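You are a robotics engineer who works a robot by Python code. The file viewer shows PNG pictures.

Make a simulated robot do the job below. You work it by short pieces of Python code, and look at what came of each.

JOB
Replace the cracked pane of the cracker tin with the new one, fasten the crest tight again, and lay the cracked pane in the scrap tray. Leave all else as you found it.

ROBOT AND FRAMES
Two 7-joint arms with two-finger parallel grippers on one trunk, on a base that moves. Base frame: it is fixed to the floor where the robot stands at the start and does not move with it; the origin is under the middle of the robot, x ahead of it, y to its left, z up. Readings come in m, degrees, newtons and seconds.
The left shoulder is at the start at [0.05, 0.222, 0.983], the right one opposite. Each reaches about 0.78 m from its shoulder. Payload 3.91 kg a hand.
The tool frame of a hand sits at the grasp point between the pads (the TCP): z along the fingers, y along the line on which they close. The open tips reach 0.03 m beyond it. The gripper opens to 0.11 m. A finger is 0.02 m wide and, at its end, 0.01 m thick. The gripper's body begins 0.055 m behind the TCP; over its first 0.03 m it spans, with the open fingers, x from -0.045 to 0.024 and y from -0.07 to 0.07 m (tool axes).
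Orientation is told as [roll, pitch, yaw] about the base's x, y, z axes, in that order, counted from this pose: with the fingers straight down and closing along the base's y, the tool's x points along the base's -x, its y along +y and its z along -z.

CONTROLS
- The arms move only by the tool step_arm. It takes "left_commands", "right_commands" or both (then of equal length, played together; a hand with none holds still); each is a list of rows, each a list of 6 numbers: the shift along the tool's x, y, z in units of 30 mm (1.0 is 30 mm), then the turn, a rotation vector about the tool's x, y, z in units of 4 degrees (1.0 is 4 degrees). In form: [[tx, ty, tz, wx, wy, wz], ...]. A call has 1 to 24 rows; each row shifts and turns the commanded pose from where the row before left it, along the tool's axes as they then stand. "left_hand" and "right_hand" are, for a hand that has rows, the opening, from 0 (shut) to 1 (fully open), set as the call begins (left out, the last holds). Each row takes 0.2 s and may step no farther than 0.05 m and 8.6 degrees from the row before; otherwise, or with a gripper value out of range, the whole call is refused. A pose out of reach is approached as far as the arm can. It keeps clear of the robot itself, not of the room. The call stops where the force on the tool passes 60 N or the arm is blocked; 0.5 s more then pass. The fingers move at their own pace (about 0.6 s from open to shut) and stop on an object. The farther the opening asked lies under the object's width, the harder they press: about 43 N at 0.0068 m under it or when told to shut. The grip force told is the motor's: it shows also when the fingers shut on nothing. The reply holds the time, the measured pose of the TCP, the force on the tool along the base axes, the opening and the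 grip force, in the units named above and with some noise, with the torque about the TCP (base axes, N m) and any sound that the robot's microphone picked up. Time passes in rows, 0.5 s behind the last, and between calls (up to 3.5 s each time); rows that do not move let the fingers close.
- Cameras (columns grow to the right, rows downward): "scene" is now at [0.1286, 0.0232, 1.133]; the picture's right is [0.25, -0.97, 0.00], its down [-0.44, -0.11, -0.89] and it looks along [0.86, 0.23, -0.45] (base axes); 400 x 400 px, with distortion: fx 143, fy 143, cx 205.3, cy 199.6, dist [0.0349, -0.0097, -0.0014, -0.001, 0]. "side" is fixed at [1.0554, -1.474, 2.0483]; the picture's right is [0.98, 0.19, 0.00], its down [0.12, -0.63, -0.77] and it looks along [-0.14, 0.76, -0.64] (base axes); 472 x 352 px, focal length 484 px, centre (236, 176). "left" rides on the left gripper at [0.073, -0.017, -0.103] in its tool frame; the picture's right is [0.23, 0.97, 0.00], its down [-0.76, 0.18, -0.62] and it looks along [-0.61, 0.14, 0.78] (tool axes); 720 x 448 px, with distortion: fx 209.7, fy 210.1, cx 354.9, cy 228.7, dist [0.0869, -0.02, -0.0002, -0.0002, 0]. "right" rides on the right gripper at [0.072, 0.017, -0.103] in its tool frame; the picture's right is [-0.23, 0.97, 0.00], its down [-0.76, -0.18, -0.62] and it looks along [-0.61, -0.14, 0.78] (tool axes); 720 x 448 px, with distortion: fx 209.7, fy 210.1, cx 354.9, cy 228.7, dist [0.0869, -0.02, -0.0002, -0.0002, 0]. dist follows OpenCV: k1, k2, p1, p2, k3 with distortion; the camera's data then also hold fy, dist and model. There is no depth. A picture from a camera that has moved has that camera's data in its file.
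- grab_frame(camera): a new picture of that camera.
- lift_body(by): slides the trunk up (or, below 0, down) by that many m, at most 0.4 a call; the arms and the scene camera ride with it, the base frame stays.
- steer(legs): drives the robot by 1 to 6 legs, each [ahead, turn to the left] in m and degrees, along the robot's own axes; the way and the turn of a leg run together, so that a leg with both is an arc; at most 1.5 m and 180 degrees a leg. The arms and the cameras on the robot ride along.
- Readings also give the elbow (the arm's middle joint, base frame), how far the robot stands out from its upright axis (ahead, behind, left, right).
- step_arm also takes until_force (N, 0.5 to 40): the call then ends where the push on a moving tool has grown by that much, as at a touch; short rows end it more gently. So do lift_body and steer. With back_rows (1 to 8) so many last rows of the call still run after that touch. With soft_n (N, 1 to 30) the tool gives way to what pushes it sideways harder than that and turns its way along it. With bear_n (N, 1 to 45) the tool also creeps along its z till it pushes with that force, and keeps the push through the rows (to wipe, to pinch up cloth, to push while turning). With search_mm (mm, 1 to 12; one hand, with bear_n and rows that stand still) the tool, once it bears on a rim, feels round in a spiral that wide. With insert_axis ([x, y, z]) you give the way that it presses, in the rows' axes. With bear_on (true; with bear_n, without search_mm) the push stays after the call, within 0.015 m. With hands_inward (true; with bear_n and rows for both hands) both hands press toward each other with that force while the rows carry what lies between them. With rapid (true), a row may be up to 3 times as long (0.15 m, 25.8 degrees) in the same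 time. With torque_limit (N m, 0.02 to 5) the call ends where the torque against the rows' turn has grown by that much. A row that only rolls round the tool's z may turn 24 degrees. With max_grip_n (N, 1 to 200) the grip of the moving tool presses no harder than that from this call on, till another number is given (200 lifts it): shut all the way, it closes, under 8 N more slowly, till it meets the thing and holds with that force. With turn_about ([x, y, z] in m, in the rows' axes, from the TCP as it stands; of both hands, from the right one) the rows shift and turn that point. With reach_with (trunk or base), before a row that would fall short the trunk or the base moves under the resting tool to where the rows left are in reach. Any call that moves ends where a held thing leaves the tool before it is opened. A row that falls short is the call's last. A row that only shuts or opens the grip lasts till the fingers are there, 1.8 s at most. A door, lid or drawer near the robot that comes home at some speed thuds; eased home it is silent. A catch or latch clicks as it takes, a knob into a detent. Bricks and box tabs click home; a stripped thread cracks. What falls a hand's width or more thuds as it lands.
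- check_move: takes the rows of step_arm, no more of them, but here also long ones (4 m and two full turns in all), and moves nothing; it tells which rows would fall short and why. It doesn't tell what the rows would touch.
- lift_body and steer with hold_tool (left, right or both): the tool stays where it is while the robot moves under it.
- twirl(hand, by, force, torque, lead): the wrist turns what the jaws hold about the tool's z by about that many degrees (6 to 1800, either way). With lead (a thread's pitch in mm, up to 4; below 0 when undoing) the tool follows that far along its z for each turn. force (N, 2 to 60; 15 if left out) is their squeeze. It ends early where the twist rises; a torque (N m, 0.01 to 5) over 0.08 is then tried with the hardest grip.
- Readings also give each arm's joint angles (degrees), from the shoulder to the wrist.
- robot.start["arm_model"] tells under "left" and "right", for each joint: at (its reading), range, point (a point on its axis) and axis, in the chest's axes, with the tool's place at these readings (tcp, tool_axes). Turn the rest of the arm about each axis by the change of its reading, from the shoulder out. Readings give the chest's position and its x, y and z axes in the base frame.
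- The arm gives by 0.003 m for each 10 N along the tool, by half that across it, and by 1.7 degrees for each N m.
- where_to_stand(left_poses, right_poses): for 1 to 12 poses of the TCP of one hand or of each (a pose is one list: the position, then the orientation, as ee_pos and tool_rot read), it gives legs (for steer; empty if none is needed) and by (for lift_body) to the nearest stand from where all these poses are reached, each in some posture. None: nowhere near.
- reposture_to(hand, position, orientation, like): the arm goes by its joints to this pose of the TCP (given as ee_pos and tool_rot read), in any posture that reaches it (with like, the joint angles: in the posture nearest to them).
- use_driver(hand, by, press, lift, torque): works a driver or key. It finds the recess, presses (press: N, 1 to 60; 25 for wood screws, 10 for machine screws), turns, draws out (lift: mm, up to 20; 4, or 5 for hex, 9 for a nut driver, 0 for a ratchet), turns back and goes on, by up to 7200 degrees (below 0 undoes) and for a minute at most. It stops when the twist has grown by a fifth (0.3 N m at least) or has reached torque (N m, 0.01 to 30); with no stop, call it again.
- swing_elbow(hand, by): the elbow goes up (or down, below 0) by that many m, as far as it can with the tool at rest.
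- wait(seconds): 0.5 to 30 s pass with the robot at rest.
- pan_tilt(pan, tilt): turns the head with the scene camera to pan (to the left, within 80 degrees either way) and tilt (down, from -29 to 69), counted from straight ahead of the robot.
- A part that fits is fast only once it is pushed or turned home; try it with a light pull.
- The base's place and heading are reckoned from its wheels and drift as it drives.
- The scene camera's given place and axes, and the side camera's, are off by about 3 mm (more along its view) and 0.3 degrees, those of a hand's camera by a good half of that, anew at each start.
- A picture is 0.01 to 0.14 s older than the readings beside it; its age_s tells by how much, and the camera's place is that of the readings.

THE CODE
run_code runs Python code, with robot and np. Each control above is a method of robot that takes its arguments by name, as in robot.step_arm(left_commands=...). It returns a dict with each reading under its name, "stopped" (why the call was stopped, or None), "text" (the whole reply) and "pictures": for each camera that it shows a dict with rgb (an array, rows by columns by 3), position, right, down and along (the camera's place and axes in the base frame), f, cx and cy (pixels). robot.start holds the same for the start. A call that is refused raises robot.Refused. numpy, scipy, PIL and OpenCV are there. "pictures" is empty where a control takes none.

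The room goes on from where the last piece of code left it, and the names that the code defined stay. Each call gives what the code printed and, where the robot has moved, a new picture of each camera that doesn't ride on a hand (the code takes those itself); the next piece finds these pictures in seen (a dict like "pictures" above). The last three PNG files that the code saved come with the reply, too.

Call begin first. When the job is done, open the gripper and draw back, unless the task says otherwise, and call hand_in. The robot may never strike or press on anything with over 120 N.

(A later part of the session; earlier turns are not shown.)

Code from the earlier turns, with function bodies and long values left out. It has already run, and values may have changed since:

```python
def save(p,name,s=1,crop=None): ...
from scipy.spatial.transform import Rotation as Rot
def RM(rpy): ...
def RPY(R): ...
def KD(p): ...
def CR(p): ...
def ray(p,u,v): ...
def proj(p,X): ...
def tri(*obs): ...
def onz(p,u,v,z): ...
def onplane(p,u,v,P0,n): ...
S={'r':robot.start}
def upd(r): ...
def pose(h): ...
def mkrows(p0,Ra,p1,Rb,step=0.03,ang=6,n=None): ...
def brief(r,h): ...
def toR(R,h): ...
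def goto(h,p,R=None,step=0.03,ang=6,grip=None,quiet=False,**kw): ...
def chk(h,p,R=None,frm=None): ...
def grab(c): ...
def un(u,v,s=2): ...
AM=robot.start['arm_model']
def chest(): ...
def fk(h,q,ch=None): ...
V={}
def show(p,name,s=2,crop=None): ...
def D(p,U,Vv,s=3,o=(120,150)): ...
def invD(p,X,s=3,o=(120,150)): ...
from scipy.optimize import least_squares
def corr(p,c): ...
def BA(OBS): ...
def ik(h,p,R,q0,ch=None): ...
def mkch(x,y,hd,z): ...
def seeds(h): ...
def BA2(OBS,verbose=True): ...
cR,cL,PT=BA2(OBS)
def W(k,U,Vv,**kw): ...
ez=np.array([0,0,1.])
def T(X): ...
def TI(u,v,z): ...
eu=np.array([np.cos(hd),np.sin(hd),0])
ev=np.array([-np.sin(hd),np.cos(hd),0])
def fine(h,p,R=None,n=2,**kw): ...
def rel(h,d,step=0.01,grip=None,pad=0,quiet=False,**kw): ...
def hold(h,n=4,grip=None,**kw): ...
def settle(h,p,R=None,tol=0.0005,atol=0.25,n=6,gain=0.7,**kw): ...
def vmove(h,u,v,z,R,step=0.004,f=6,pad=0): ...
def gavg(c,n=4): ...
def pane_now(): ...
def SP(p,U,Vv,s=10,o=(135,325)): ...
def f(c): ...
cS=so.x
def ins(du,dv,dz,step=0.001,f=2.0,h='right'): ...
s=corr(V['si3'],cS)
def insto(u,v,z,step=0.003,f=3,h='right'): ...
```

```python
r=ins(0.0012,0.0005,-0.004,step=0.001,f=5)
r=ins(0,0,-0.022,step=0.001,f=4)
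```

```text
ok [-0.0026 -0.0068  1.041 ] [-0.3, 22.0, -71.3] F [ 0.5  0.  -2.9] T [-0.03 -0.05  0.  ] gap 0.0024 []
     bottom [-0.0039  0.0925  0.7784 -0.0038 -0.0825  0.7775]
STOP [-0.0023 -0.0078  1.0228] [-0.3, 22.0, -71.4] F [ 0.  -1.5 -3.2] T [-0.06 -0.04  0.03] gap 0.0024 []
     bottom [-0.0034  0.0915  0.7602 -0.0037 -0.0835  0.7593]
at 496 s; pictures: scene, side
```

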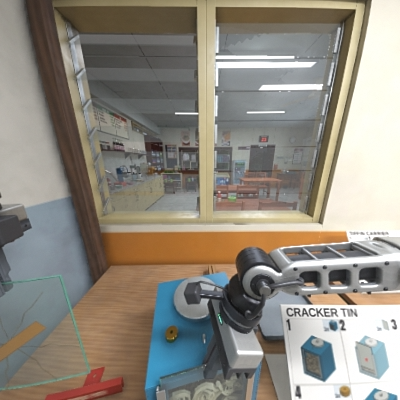

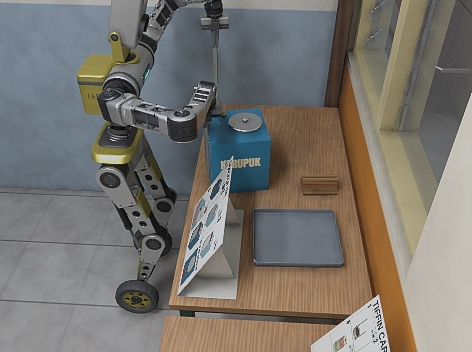

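```python
hold('right',5,grip=0.018/0.11)
rel('right',[0,0,0.06],step=0.006,until_force=3)
goto('right',TI(-0.03,0.03,1.10),[0,0,-40],grip=0.9); V['j1']=gavg('right',2)
goto('right',TI(-0.06,0.0,1.08),[0,-15,18],ang=8); V['j2']=gavg('right',2)
show(V['j1'],'a.png',3,(120,150,600,448));show(V['j2'],'b.png',3,(120,150,600,448))
```

```text
right t 497.6 pos [0.6579, 0.0379, 1.0226] rot [-0.3, 22.0, -71.4] F [0.7, -0.8, 0.5] T [0.02, -0.02, -0.02] gap 0.0184 gf 0.1 stop None
   > right joints allow a turn about the tool's z of: [240.0, -150.0]
   > stops so far: 1
right t 500.4 pos [0.6579, 0.0389, 1.0831] rot [-0.3, 22.0, -71.4] F [-0.6, 0.4, 0.4] T [0.0, 0.03, 0.01] gap 0.0184 gf 0.1 stop None
   > right joints allow a turn about the tool's z of: [250.0, -150.0]
   > stops so far: 1
   tin: [-0.0023 -0.0062  1.0831]
right t 502.2 pos [0.6197, 0.0648, 1.0996] rot [0.1, -0.2, -40.0] F [0.2, 0.5, -1.4] T [0.0, -0.01, -0.03] gap 0.0991 gf 0.1 stop None
   > right joints allow a turn about the tool's z of: [260.0, -140.0]
   > stops so far: 1
right t 504.2 pos [0.6019, 0.0252, 1.0819] rot [0.3, -15.0, 18.2] F [0.1, 0.3, -0.1] T [0.0, 0.0, -0.02] gap 0.0991 gf 0.0 stop None
   > right joints allow a turn about the tool's z of: [250.0, -90.0]
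   > stops so far: 1
at 504 s; pictures: scene, side, a.png, b.png
```

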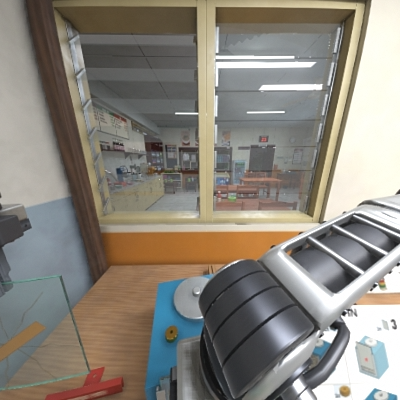

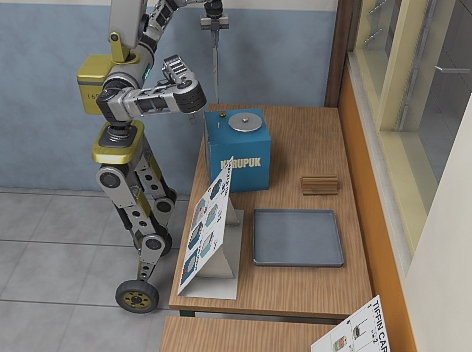

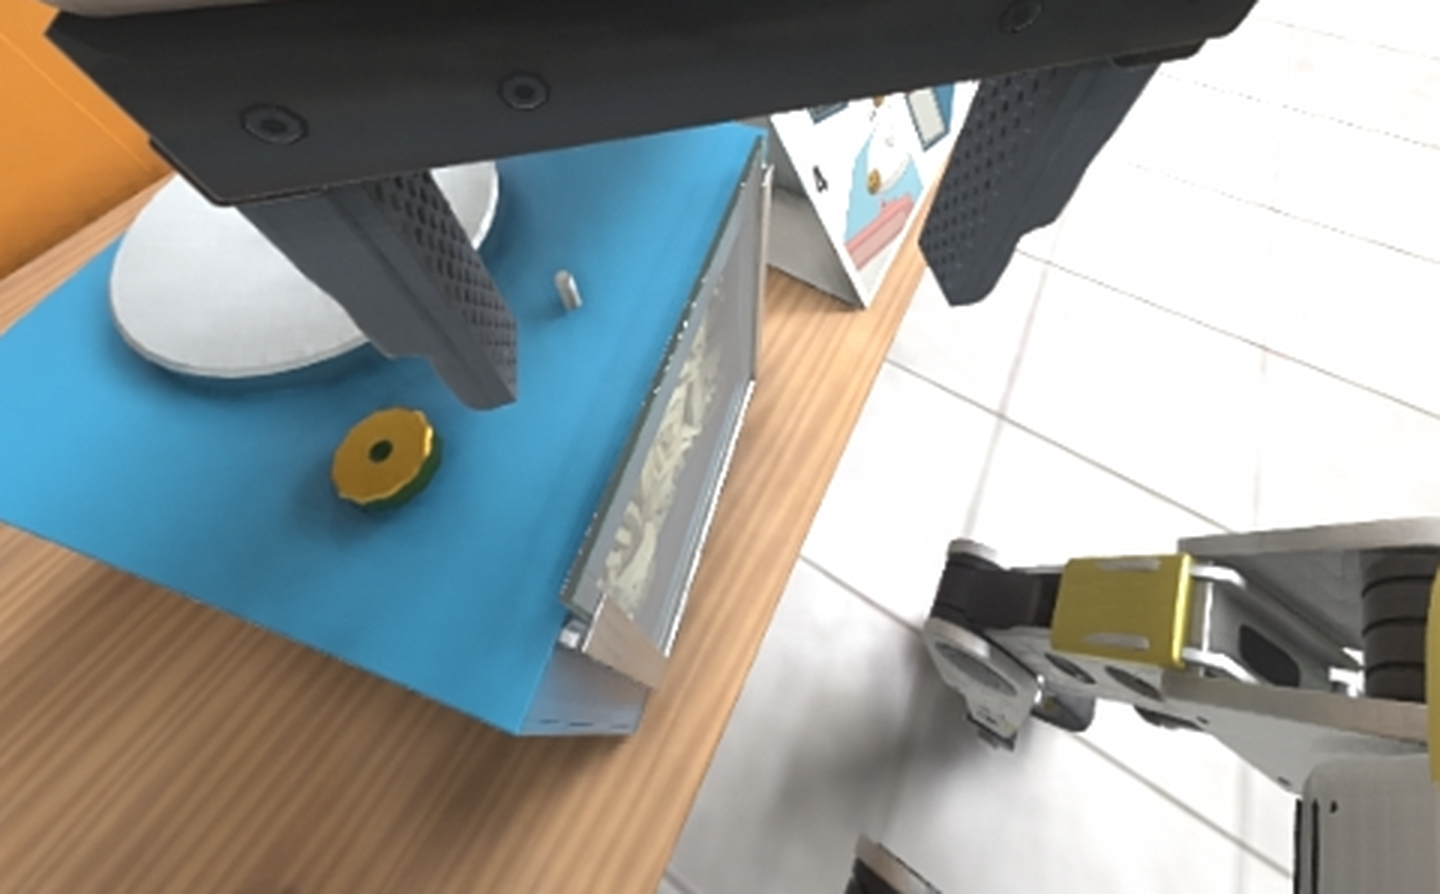

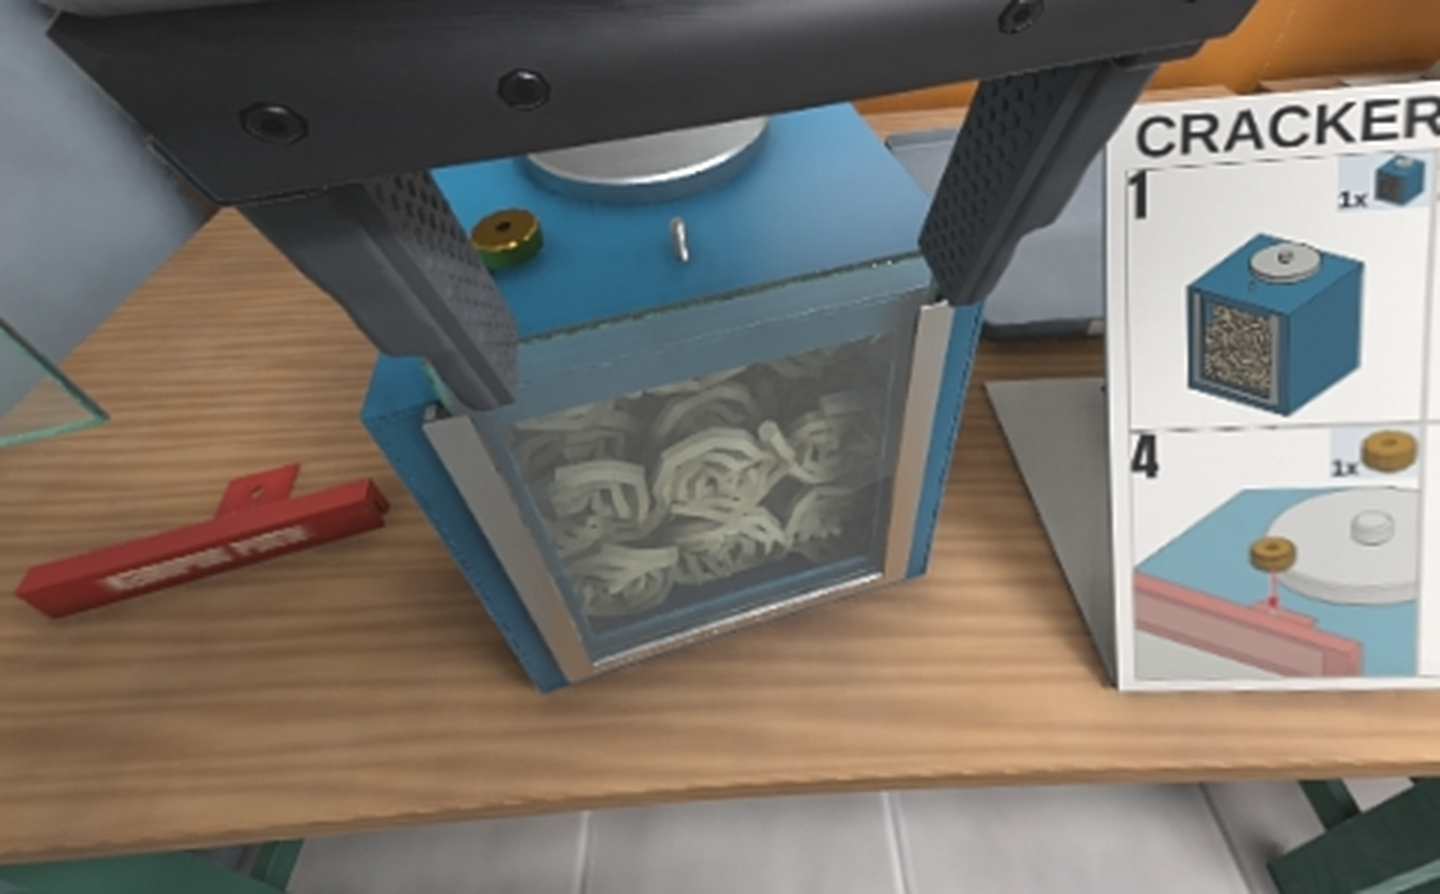

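```python
for nm,a,b in [('paneTL',(566,602),(424,368)),('stud',(563,274),(677,220)),('nut',(380,451),(503,227)),('tinFL',(515,736),(360,415))]:
    X,e=tri(W('j1',*a),W('j2',*b)); print(nm,T(X),e)
th=np.radians(9.8); ta=np.array([np.cos(th),np.sin(th),0]); tb=np.array([-np.sin(th),np.cos(th),0]); TC=np.array([1.0485,-0.2405,0.])
def segdist(P,Q,A,B,n=25):
    s=np.linspace(0,1,n)[:,None]; X=P+s*(Q-P); d=B-A; t=np.clip((X-A)@d/(d@d),0,1)[:,None]; return np.linalg.norm(X-A-t*d,axis=1).min()
PL=(np.array([0.7947,-0.130,1.006]),np.array([0.847,-0.547,1.006]))
def tindist(P,Q):
    X=np.array([T(P+s*(Q-P)) for s in np.linspace(0,1,25)]); d=np.maximum(np.maximum(np.array([0,-0.114,0.74])-X,X-np.array([0.228,0.114,0.992])),0); return np.linalg.norm(d,axis=1).min()
def ik2(h,p,R,q0,ch,up=0.0):
    rg=np.array(AM[h]['range']); q0=np.clip(np.array(q0,float),rg[:,0]+4,rg[:,1]-4)
    def f(q):
        a,B,pts=fk(h,q,ch); return np.r_[(a-p)*1000,np.degrees(Rot.from_matrix(R.T@B).as_rotvec())*3,(q-q0)*0.001,up*(1.5-pts[3][2])]
    s=least_squares(f,q0,bounds=(rg[:,0]+3,rg[:,1]-3),max_nfev=100); return s.x,np.linalg.norm(s.fun[:6])
def Rlay(phi,beta): return Rot.from_rotvec(ta*np.radians(phi)).as_matrix()@RM([0,beta,9.8-180])
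for side,ch in (('from left',mkch(0.4345,0.031,6.7,1.22)),('from right',mkch(0.47,-0.26,6.7,1.22))):
  sg=1 if side=='from left' else -1
  for beta in (12,22):
    for phi in (0,35):
        R=Rlay(-sg*phi,beta)
        tip=TC-0.02*ta+(sg*(-0.10+0.175) if phi else -sg*0.10)*tb+ez*(0.75 if phi else 0.745+0.15)
        p=tip-0.03*R[:,2]
        for up in (0,3):
            q,e=ik2('right',p,R,[90,20,-100,60,-80,60,30],ch,up); pts=fk('right',q,ch)[2]
            print(side,beta,phi,up,q.round(0),round(e,1),'elbow',pts[3].round(2),'wrist',pts[5].round(2),'plac',round(min(segdist(pts[3],pts[5],*PL),segdist(pts[1],pts[3],*PL)),3),'tin',round(min(tindist(pts[3],pts[5]),tindist(pts[5],p)),3))
```

```text
paneTL [-0.0049  0.089   1.0107] [0.0002, 0.0002]
stud [0.0431 0.0015 1.0119] [0.0002, 0.0002]
nut [0.0671 0.0711 1.0072] [0.0001, 0.0001]
tinFL [-0.001   0.1156  0.9918] [0.0004, 0.0004]
from left 12 0 0 [  85.   53. -106.   59.  -83.   60.    2.] 0.0 elbow [ 0.73 -0.39  1.2 ] wrist [ 1.   -0.35  1.11] plac 0.153 tin 0.375
from left 12 0 3 [ 102.   45. -144.   59.  -54.   47.   -5.] 0.0 elbow [ 0.75 -0.36  1.25] wrist [ 1.   -0.35  1.11] plac 0.177 tin 0.375
from left 12 35 0 [  70.   14. -122.   52. -121.   68.   55.] 0.0 elbow [ 0.79 -0.21  1.11] wrist [ 0.95 -0.06  0.93] plac 0.061 tin 0.078
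from left 12 35 3 [  78.    7. -144.   52. -103.   58.   59.] 0.0 elbow [ 0.8  -0.18  1.14] wrist [ 0.95 -0.06  0.93] plac 0.08 tin 0.078
from left 22 0 0 [  85.   61. -107.   71.  -89.   47.    8.] 0.0 elbow [ 0.7  -0.41  1.2 ] wrist [ 0.96 -0.36  1.1 ] plac 0.136 tin 0.371
from left 22 0 3 [ 105.   52. -144.   71.  -65.   33.    3.] 0.0 elbow [ 0.72 -0.39  1.25] wrist [ 0.96 -0.36  1.1 ] plac 0.154 tin 0.371
from left 22 35 0 [  71.   19. -123.   64. -135.   65.   66.] 0.0 elbow [ 0.78 -0.23  1.11] wrist [ 0.91 -0.07  0.92] plac 0.047 tin 0.077
from left 22 35 3 [  79.   11. -144.   64. -121.   56.   75.] 0.0 elbow [ 0.8  -0.2   1.15] wrist [ 0.91 -0.07  0.92] plac 0.067 tin 0.077
from right 12 0 0 [  85.   -5. -106.   53.  -95.   68.   59.] 0.0 elbow [ 0.83 -0.4   1.19] wrist [ 0.97 -0.15  1.11] plac 0.165 tin 0.179
from right 12 0 3 [ 101.  -16. -144.   53.  -51.   48.   52.] 0.0 elbow [ 0.81 -0.35  1.26] wrist [ 0.97 -0.15  1.11] plac 0.187 tin 0.179
from right 12 35 0 [ 56.  25. -85.  45. -65.  44.  -2.] 0.0 elbow [ 0.79 -0.55  1.07] wrist [ 1.02 -0.45  0.93] plac 0.023 tin 0.369
from right 12 35 3 [  73.   19. -133.   45.   -6.   34.  -24.] 0.0 elbow [ 0.82 -0.53  1.12] wrist [ 1.02 -0.45  0.93] plac 0.069 tin 0.369
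from right 22 0 0 [  87.   -2. -111.   66. -107.   62.   74.] 0.0 elbow [ 0.84 -0.41  1.2 ] wrist [ 0.93 -0.16  1.1 ] plac 0.154 tin 0.174
from right 22 0 3 [ 105.  -15. -144.   66.  -71.   39.   73.] 0.0 elbow [ 0.81 -0.35  1.28] wrist [ 0.93 -0.16  1.1 ] plac 0.16 tin 0.174
from right 22 35 0 [ 54.  31. -88.  59. -71.  28.   7.] 0.0 elbow [ 0.78 -0.59  1.07] wrist [ 0.98 -0.45  0.92] plac 0.008 tin 0.368
from right 22 35 3 [  73.   25. -131.   59.   -0.   16.  -34.] 0.0 elbow [ 0.82 -0.56  1.13] wrist [ 0.98 -0.45  0.92] plac 0.055 tin 0.368
at 504 s; pictures: none, as the robot has not moved
```

```python
goto('right',TI(-0.02,-0.10,1.17),[0,0,-30],ang=8)
goto('right',[0.72,-0.14,1.17],[0,20,-83],ang=8,grip=0.04/0.11)
HL=np.array([0.72,0.22,1.31]); RL=RM([0,0,-83.3]); RR=RM([0,96,-83.3])
chk('left',HL,RL)
ey=RL[:,0]
Mid=HL-0.0873*ey-ez*(0.0114+0.122)
chk('right',Mid-0.09*ey,RR)
print(Mid)
for p in (Mid-0.09*ey,Mid):
    q,e=ik('right',p,RR,S['r']['right_joint angles']); print(q.round(0),e,[x.round(2) for x in fk('right',q)[2][3:6:2]])
```

```text
right t 506.1 pos [0.6706, -0.0561, 1.1698] rot [-0.1, 0.1, -30.2] F [0.3, 0.2, -0.6] T [-0.01, 0.0, -0.02] gap 0.0991 gf 0.1 stop None
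   > right joints allow a turn about the tool's z of: [270.0, -110.0]
   > stops so far: 1
right t 508.1 pos [0.7213, -0.1397, 1.1699] rot [-0.3, 19.7, -83.2] F [-1.1, 0.1, 1.4] T [0.02, -0.01, 0.01] gap 0.0399 gf 0.1 stop None
   > right joints allow a turn about the tool's z of: [210.0, -140.0]
   > stops so far: 1
every row is in reach
every row is in reach
[0.7302 0.1333 1.1766]
[ 53.  46. -53. 111. -32.  37. -72.] 0.0026769323998511252 [array([ 0.61, -0.38,  1.09]), array([ 0.76, -0.14,  1.16])]
[ 56.  31. -58. 108. -50.  28. -60.] 0.0004218661845250342 [array([ 0.65, -0.31,  1.07]), array([ 0.75, -0.05,  1.16])]
at 508 s; pictures: scene, side
```

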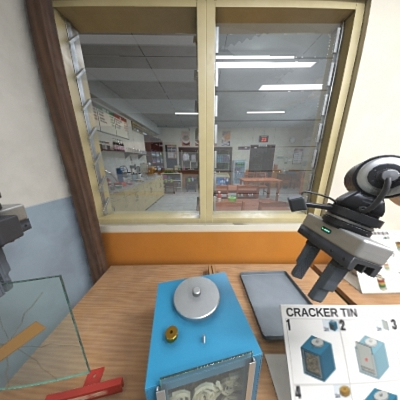

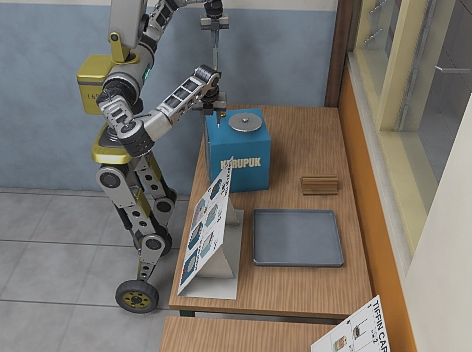

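```python
pl=pose('left')[0]
goto('left',[0.66,0.37,1.31],RL,step=0.015)
goto('left',HL,RL,step=0.015)
goto('right',[0.72,-0.05,1.18],[0,60,-83.3],step=0.02)
goto('right',Mid-0.09*ey,RR,step=0.02)
print(S['r']['right_elbow'],S['r']['right_joint angles'])
V['h1']=gavg('right',2); save(V['h1'],'a.png',3,(120,0,600,298))
V['lh1']=gavg('left',2); show(V['lh1'],'b.png',5,(240,190,500,448))
V['sh1']=gavg('scene',2)
```

```text
left t 510.1 pos [0.6593, 0.3711, 1.3106] rot [0.1, -0.1, -83.2] F [0.4, 0.3, -3.7] T [-0.01, 0.01, 0.0] gap 0.0025 gf 43.0 stop None
   > left joints allow a turn about the tool's z of: [110.0, -230.0]
   > stops so far: 1
left t 512.7 pos [0.7212, 0.2175, 1.309] rot [0.1, -0.1, -83.2] F [-0.2, -0.8, -4.2] T [-0.02, -0.01, 0.01] gap 0.0025 gf 43.0 stop None
   > left joints allow a turn about the tool's z of: [140.0, -230.0]
   > stops so far: 1
right t 514.4 pos [0.7202, -0.0509, 1.1798] rot [0.4, 60.3, -83.4] F [0.4, -0.8, 0.0] T [0.02, 0.0, -0.01] gap 0.0399 gf 0.0 stop None
   > right joints allow a turn about the tool's z of: [250.0, -130.0]
   > stops so far: 1
right t 516.2 pos [0.739, 0.0455, 1.1764] rot [-179.3, 83.9, 97.6] F [0.3, -0.1, 0.1] T [0.04, -0.03, 0.02] gap 0.0399 gf 0.0 stop None
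   > right joints allow a turn about the tool's z of: [320.0, -130.0]
   > stops so far: 1
[0.6159, -0.3891, 1.1152] [62.5, 49.8, -65.4, 111.7, -17.8, 33.2, -82.8]
at 516 s; pictures: scene, side, a.png, b.png
```

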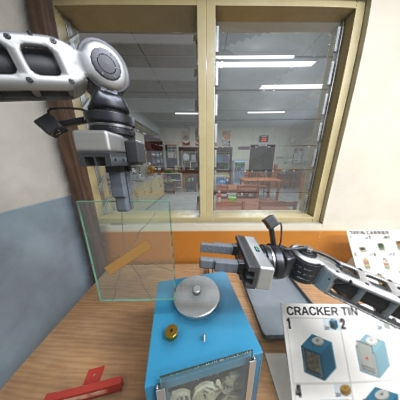

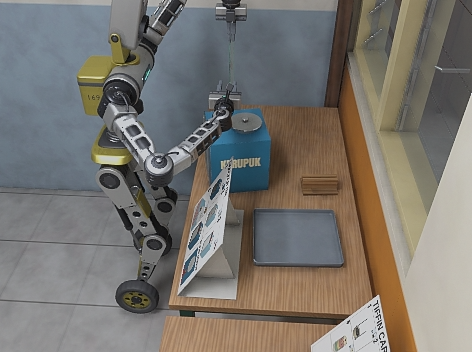

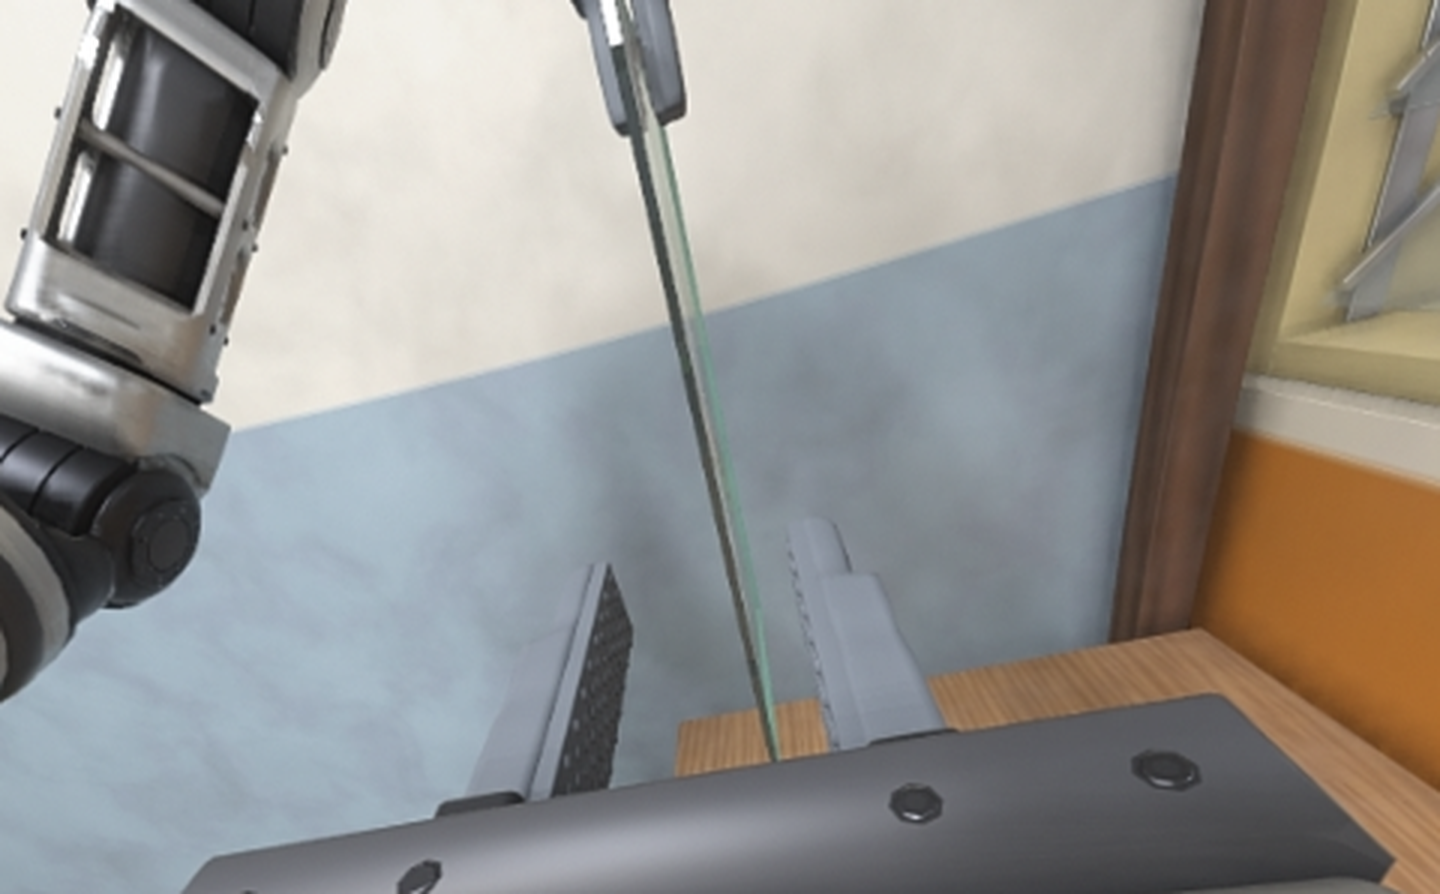

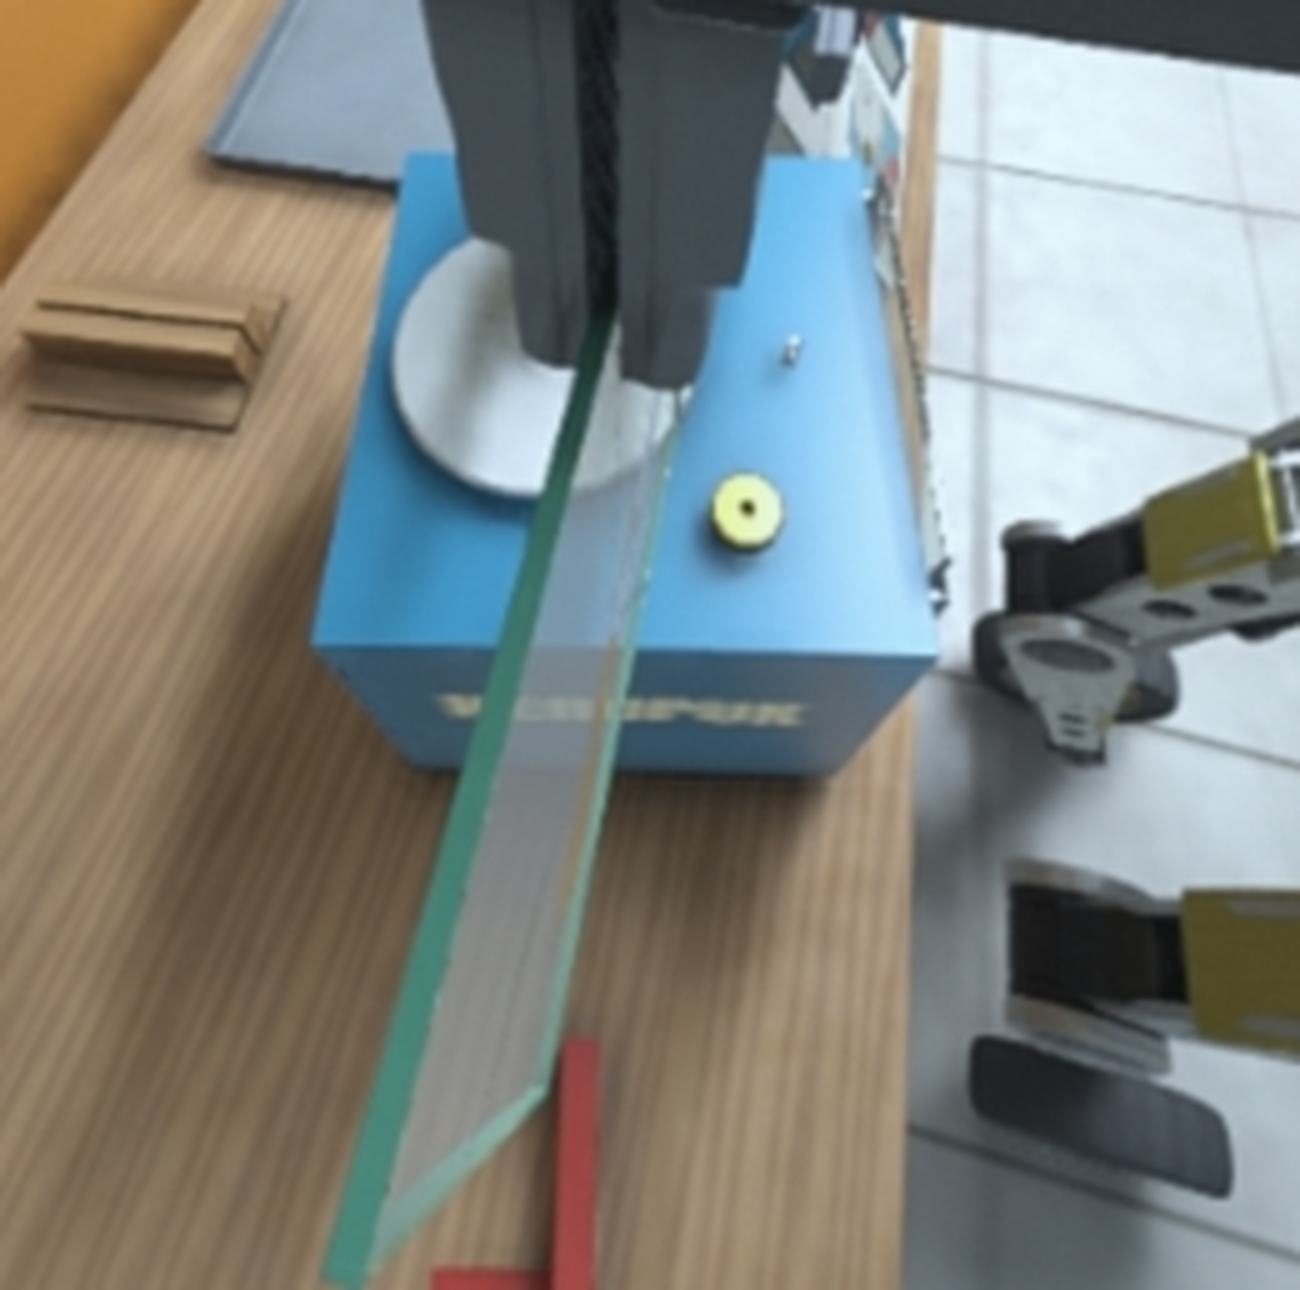

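```python
pl,Rl=pose('left')
def LP(x,z): return pl+Rl@np.array([x,0,z])
cam=corr(V['h1'],cR)
for uv in [(617,45),(660,220),(700,410),(772,760)]:
    X=onplane(cam,120+(uv[0]+.5)/3-.5,(uv[1]+.5)/3-.5,LP(-0.0873,0.1),Rl[:,0]); print(uv,((X-pl)@Rl).round(4))
s=corr(V['sh1'],cS)
for X in (LP(-0.0873,0.0114),LP(-0.0873,0.2554),LP(0.0877,0.0114),LP(0.0877,0.2554)): print(proj(s,X))
save(V['sh1'],'b.png',6,(60,170,260,320))
RR=Rl@(RL.T@RM([0,96,-83.3]))
GH=LP(-0.0873,0.0114+0.122+0.010)-0.002*RR[:,2]
goto('right',GH-0.045*RR[:,2],RR,step=0.01)
r=rel('right',GH-pose('right')[0],step=0.003,until_force=2)
V['h2']=gavg('right',2); save(V['h2'],'a.png',5,(240,0,500,260))
print(((pose('right')[0]-pl)@Rl).round(4),np.degrees(Rot.from_matrix(RR.T@pose('right')[1]).as_rotvec()))
```

```text
(617, 45) [-0.0873 -0.0012  0.0285]
(660, 220) [-0.0873  0.0001  0.0589]
(700, 410) [-0.0873 -0.0001  0.1024]
(772, 760) [-0.0873 -0.0019  0.2357]
[[169.5515 200.8534]]
[[176.2186 300.0419]]
[[ 77.0608 201.149 ]]
[[101.1033 301.3697]]
right t 517.6 pos [0.7373, 0.0825, 1.1584] rot [-178.8, 84.0, 97.9] F [0.1, -0.4, -0.3] T [-0.04, -0.05, 0.03] gap 0.0399 gf 0.1 stop None
   > right joints allow a turn about the tool's z of: [320.0, -120.0]
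   > stops so far: 1
right t 521.2 pos [0.7312, 0.1292, 1.1648] rot [-178.8, 84.0, 97.9] F [-0.2, 0.8, -0.1] T [-0.01, -0.02, 0.02] gap 0.0399 gf 0.1 stop None
   > right joints allow a turn about the tool's z of: [330.0, -120.0]
   > stops so far: 1
   tin: [0.0962 0.0556 1.1648]
[-0.0889 -0.0007  0.1441] [-0.1165 -0.0013  0.2144]
at 521 s; pictures: scene, side, b.png, a.png
```

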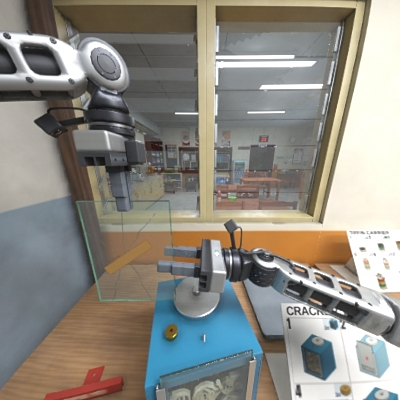

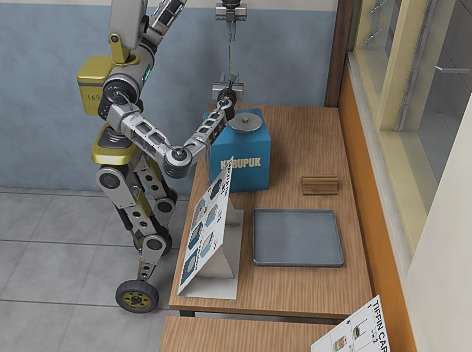

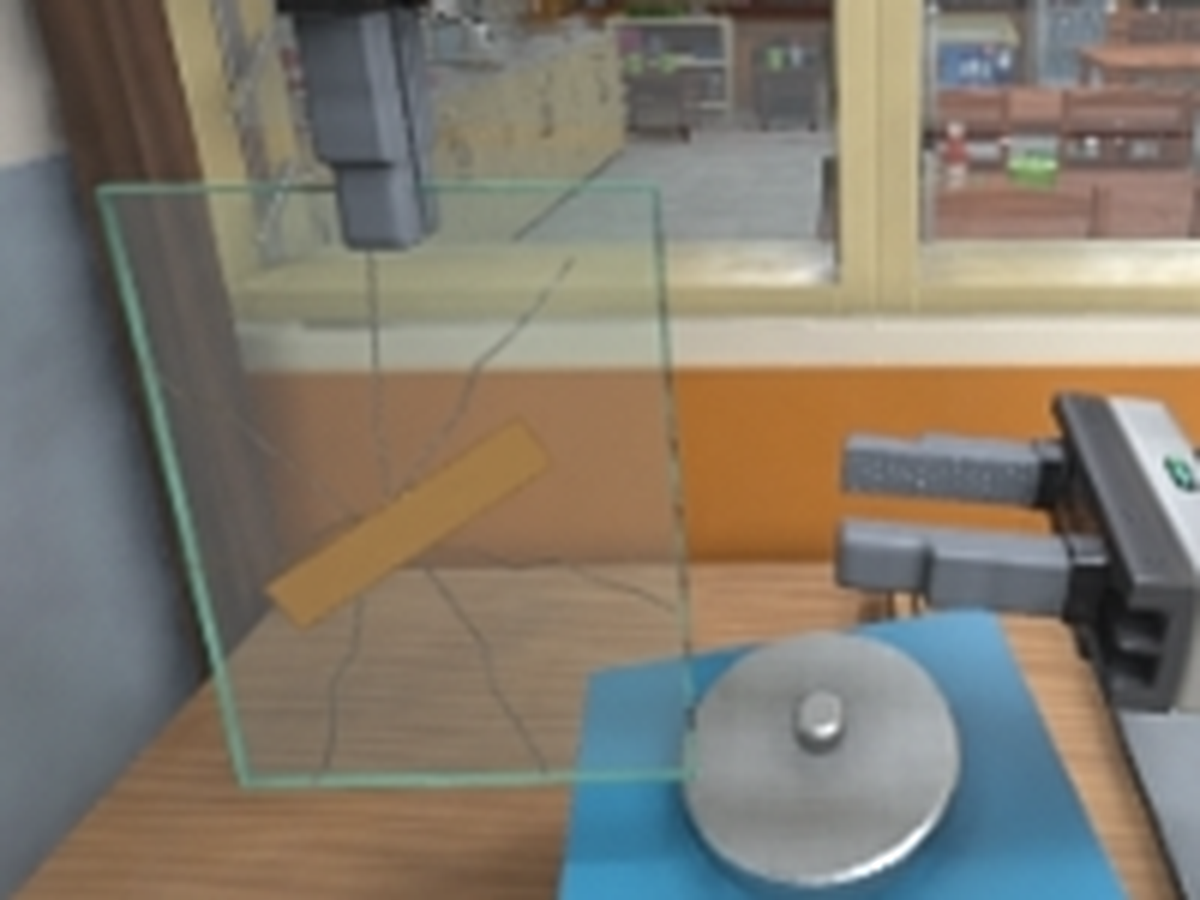

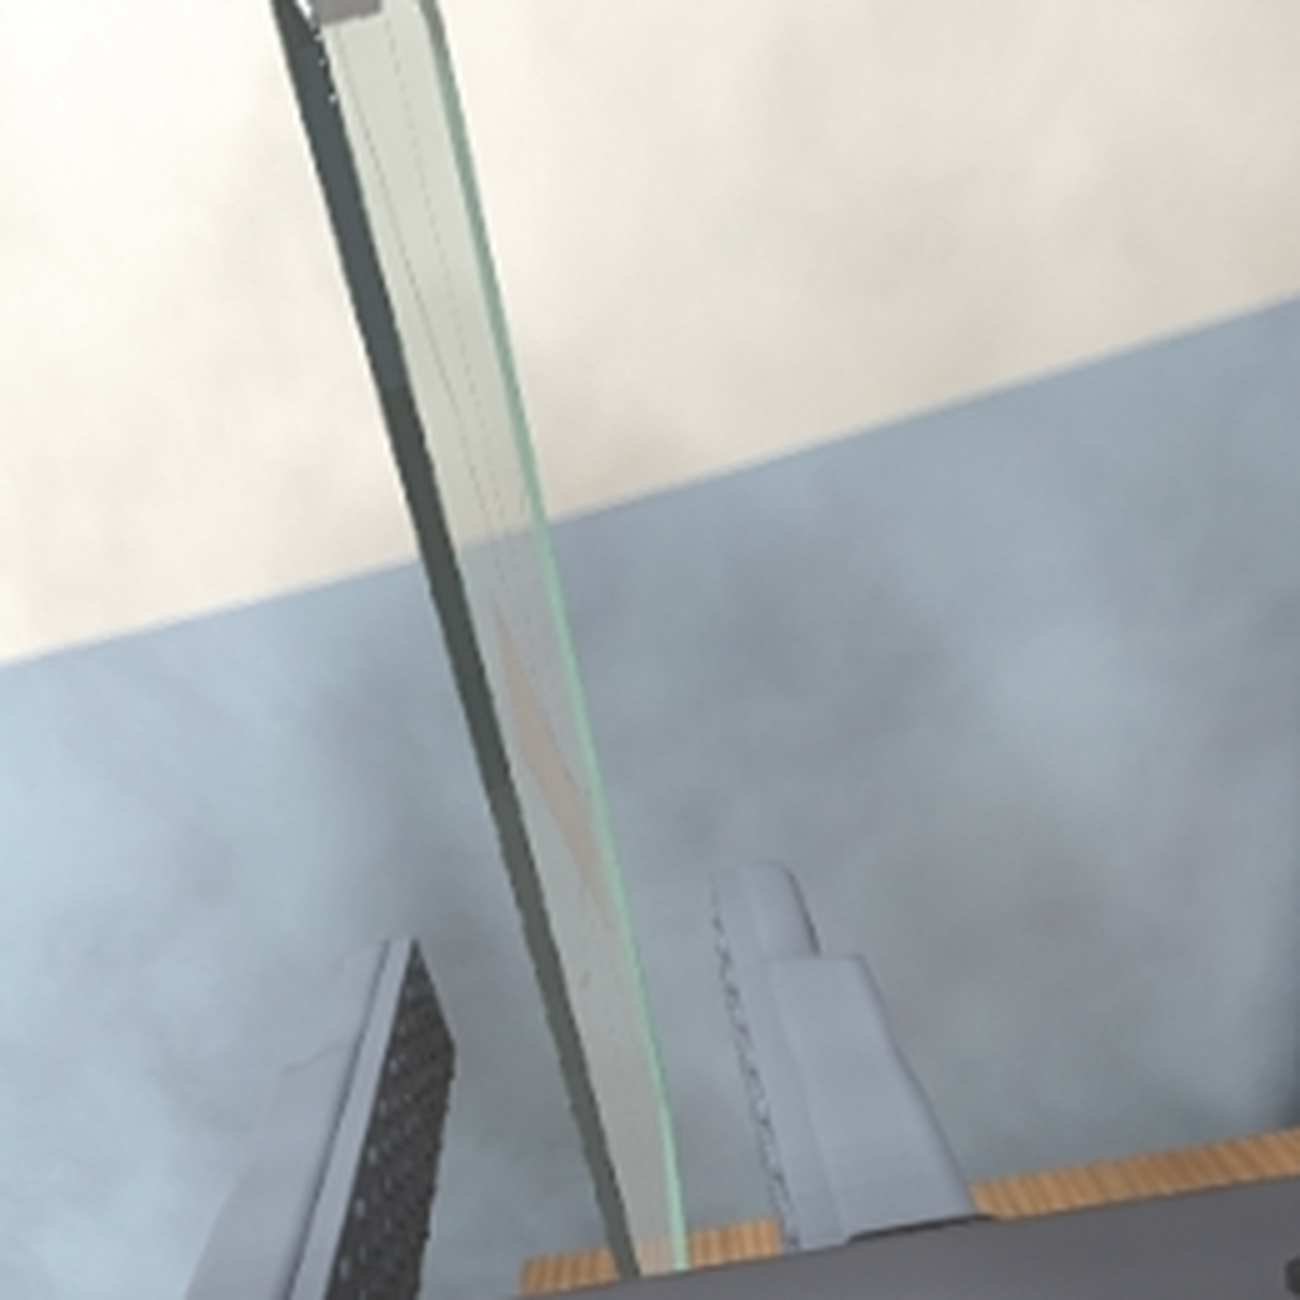

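```python
hold('right',4,grip=0.012/0.11); brief(S['r'],'left')
hold('right',6,grip=0,max_grip_n=200); brief(S['r'],'left')
pl,Rl=pose('left'); pr_,Rr_=pose('right')
OLD=(np.array([LP(-0.0873,0.0114),LP(-0.0873,0.2554),LP(0.0877,0.0114),LP(0.0877,0.2554)])-pr_)@Rr_; print(OLD)
if 0.001<S['r']['right_finger_gap']<0.004:
    hold('left',5,grip=0.012/0.11)
    r=upd(robot.wait(seconds=1)); brief(r,'right'); brief(r,'left')
V['h3']=gavg('right',2); save(V['h3'],'a.png',5,(240,0,500,260))
save(grab('scene'),'b.png',6,(60,170,260,320))
```

```text
right t 522.4 pos [0.7316, 0.1295, 1.1661] rot [-178.6, 84.0, 98.1] F [0.4, 0.0, -0.2] T [-0.01, 0.0, 0.01] gap 0.0123 gf 0.1 stop None
   > right joints allow a turn about the tool's z of: [330.0, -120.0]
   > stops so far: 1
left t 522.4 pos [0.7214, 0.2177, 1.3089] rot [0.1, -0.1, -83.2] F [-0.2, 0.0, -3.2] T [0.0, 0.0, -0.01] gap 0.0025 gf 43.0 stop None
   > right joints allow a turn about the tool's z of: [330.0, -120.0]
   > stops so far: 1
right t 524.0 pos [0.7317, 0.1293, 1.166] rot [179.7, 84.0, 96.7] F [-1.1, 0.1, -0.1] T [0.01, -0.07, 0.02] gap 0.0026 gf 42.5 stop None
   > right joints allow a turn about the tool's z of: [330.0, -120.0]
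   > stops so far: 1
left t 524.0 pos [0.7215, 0.2178, 1.3088] rot [0.1, 0.0, -83.2] F [0.1, 0.8, -2.9] T [0.06, 0.02, 0.05] gap 0.0025 gf 43.1 stop None
   > right joints allow a turn about the tool's z of: [330.0, -120.0]
   > stops so far: 1
[[ 0.1305  0.0004  0.0155]
 [-0.1122  0.0007 -0.01  ]
 [ 0.1122  0.0011  0.1895]
 [-0.1305  0.0013  0.164 ]]
left t 525.4 pos [0.7217, 0.2179, 1.3087] rot [0.0, 0.0, -83.7] F [0.0, -0.6, 0.5] T [0.01, -0.02, -0.02] gap 0.0126 gf 0.0 stop None
   > left joints allow a turn about the tool's z of: [140.0, -230.0]
   > stops so far: 1
right t 526.4 pos [0.7332, 0.1301, 1.166] rot [-178.5, 84.5, 98.3] F [-0.4, -0.4, 0.0] T [-0.3, -0.02, 0.0] gap 0.0026 gf 43.5 stop None
   > stops so far: 1
left t 526.4 pos [0.7217, 0.2179, 1.3088] rot [0.0, 0.0, -83.7] F [-0.4, -0.1, 0.3] T [0.0, 0.01, 0.02] gap 0.0126 gf 0.1 stop None
   > stops so far: 1
at 526 s; pictures: scene, side, a.png, b.png
```

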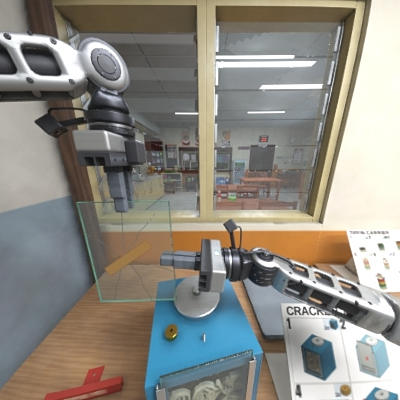

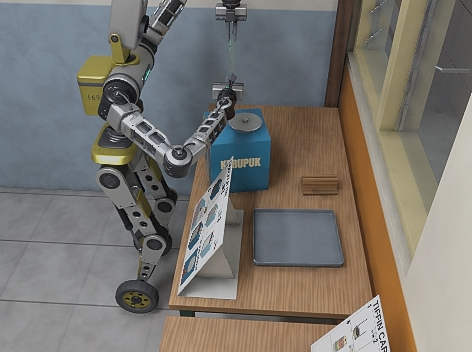

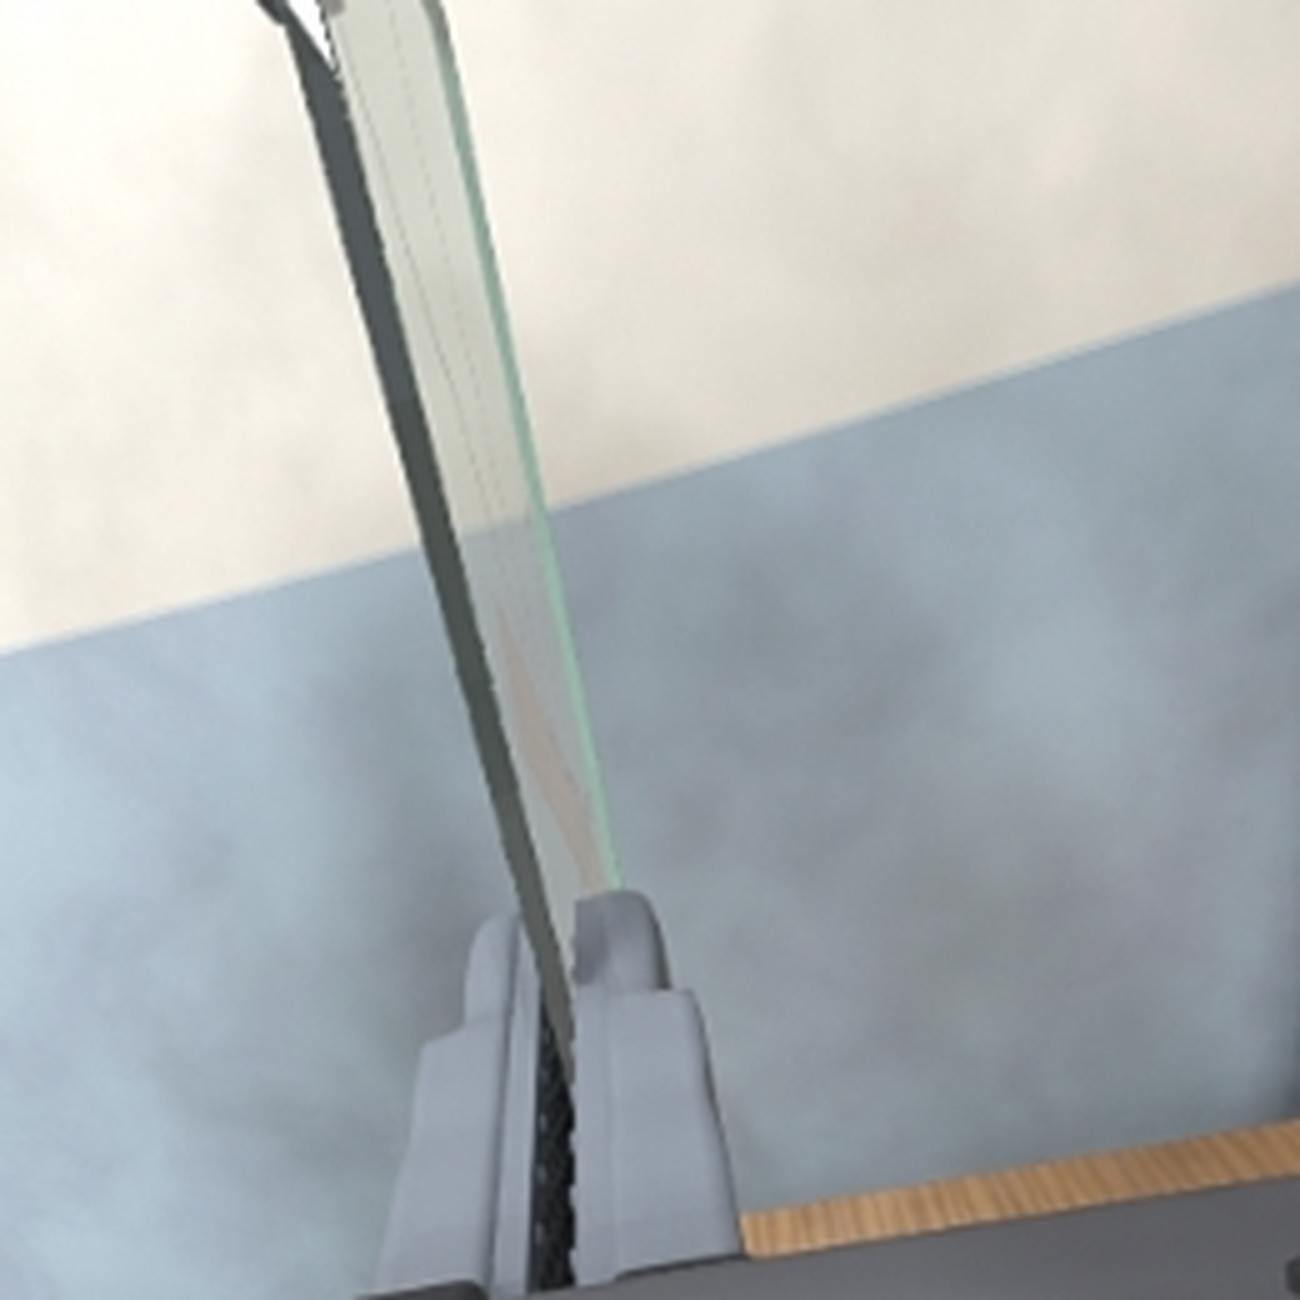

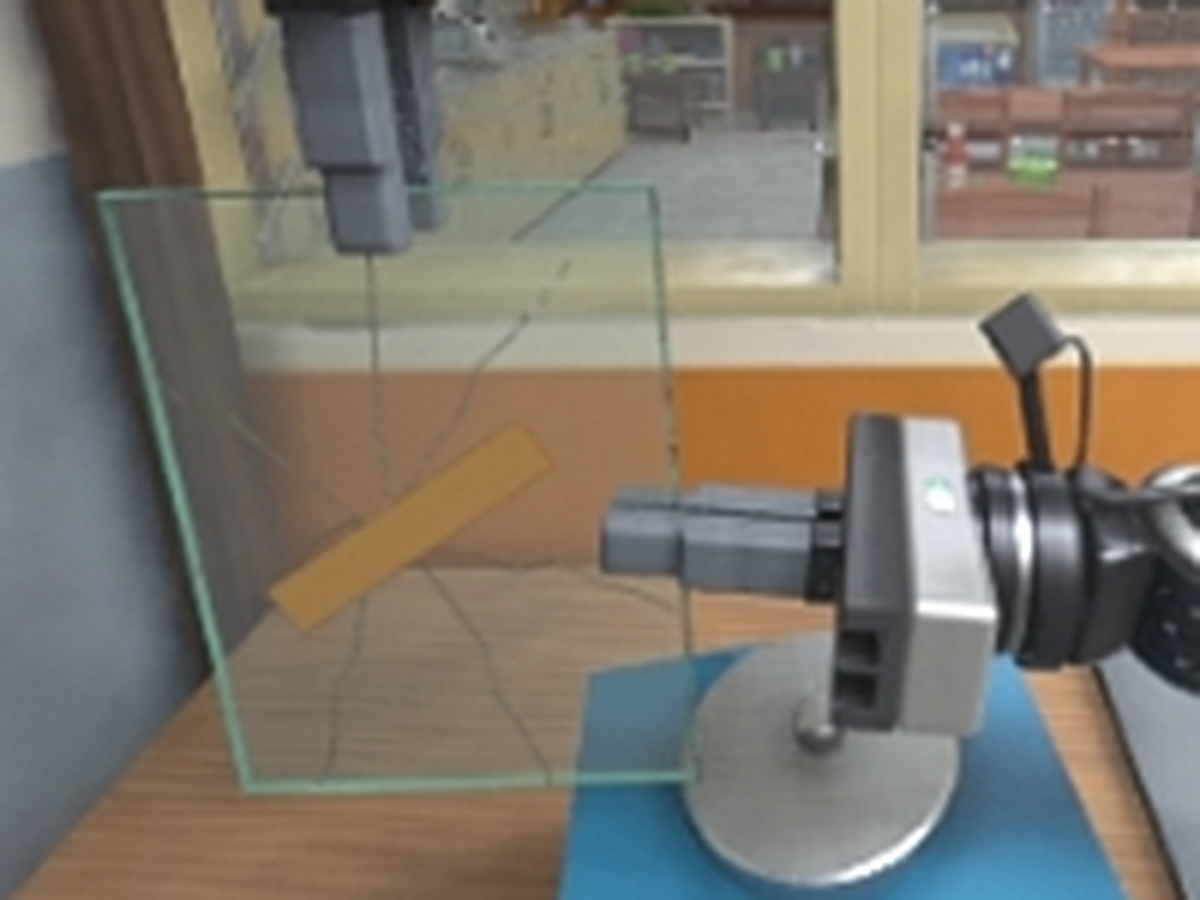

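```python
hold('left',2,grip=0.04/0.11)
rel('left',[0,0,0.032],step=0.008,until_force=3)
goto('left',[0.68,0.42,1.34],RL,step=0.02)
goto('left',[0.68,0.42,1.15],[0,0,-71.2],step=0.03)
Rh=RM([0,6,-83.3])
goto('right',[0.74,0.0,1.28],RR,step=0.012)
c=chk('right',[0.74,-0.22,1.28],Rh)
if 'every row' in c['text']:
    goto('right',[0.74,-0.22,1.28],Rh,step=0.012,ang=4)
    V['h4']=gavg('right',2); save(V['h4'],'a.png',5,(240,0,500,260))
print(S['r']['right_elbow'],S['r']['right_joint angles'])
```

```text
left t 527.2 pos [0.7209, 0.2179, 1.3087] rot [0.0, 0.0, -83.7] F [0.1, 0.6, -0.5] T [0.03, -0.02, -0.01] gap 0.0404 gf 0.0 stop None
   > left joints allow a turn about the tool's z of: [140.0, -230.0]
   > stops so far: 1
left t 528.9 pos [0.7212, 0.2187, 1.3399] rot [0.0, -0.1, -83.7] F [-0.6, -0.8, -0.5] T [-0.02, 0.01, 0.01] gap 0.0404 gf 0.0 stop None
   > left joints allow a turn about the tool's z of: [130.0, -230.0]
   > stops so far: 1
   tin: [0.1156 0.1436 1.3399]
left t 531.6 pos [0.6779, 0.4206, 1.3401] rot [0.1, 0.2, -83.2] F [-0.1, 0.2, -0.2] T [0.0, 0.0, 0.0] gap 0.0404 gf 0.1 stop None
   > left joints allow a turn about the tool's z of: [100.0, -240.0]
   > stops so far: 1
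left t 533.6 pos [0.68, 0.4181, 1.1503] rot [-0.2, 0.4, -71.2] F [-0.2, -0.2, -0.7] T [0.01, 0.01, -0.02] gap 0.0404 gf 0.0 stop None
   > left joints allow a turn about the tool's z of: [120.0, -220.0]
   > stops so far: 1
right t 536.9 pos [0.739, -0.0031, 1.2802] rot [176.8, 84.0, 93.8] F [-0.8, -0.8, -3.4] T [-0.29, -0.02, 0.03] gap 0.0026 gf 42.7 stop None
   > right joints allow a turn about the tool's z of: [290.0, -140.0]
   > stops so far: 1
every row is in reach
right t 542.0 pos [0.7374, -0.2187, 1.2777] rot [-0.1, 6.9, -83.7] F [-0.8, -0.1, -4.0] T [-0.04, -0.03, 0.01] gap 0.0026 gf 42.7 stop None
   > right joints allow a turn about the tool's z of: [230.0, -120.0]
   > stops so far: 1
[0.5712, -0.4215, 1.316] [129.2, 57.6, -90.5, 94.7, -58.5, 115.0, -43.3]
at 542 s; pictures: scene, side, a.png
```

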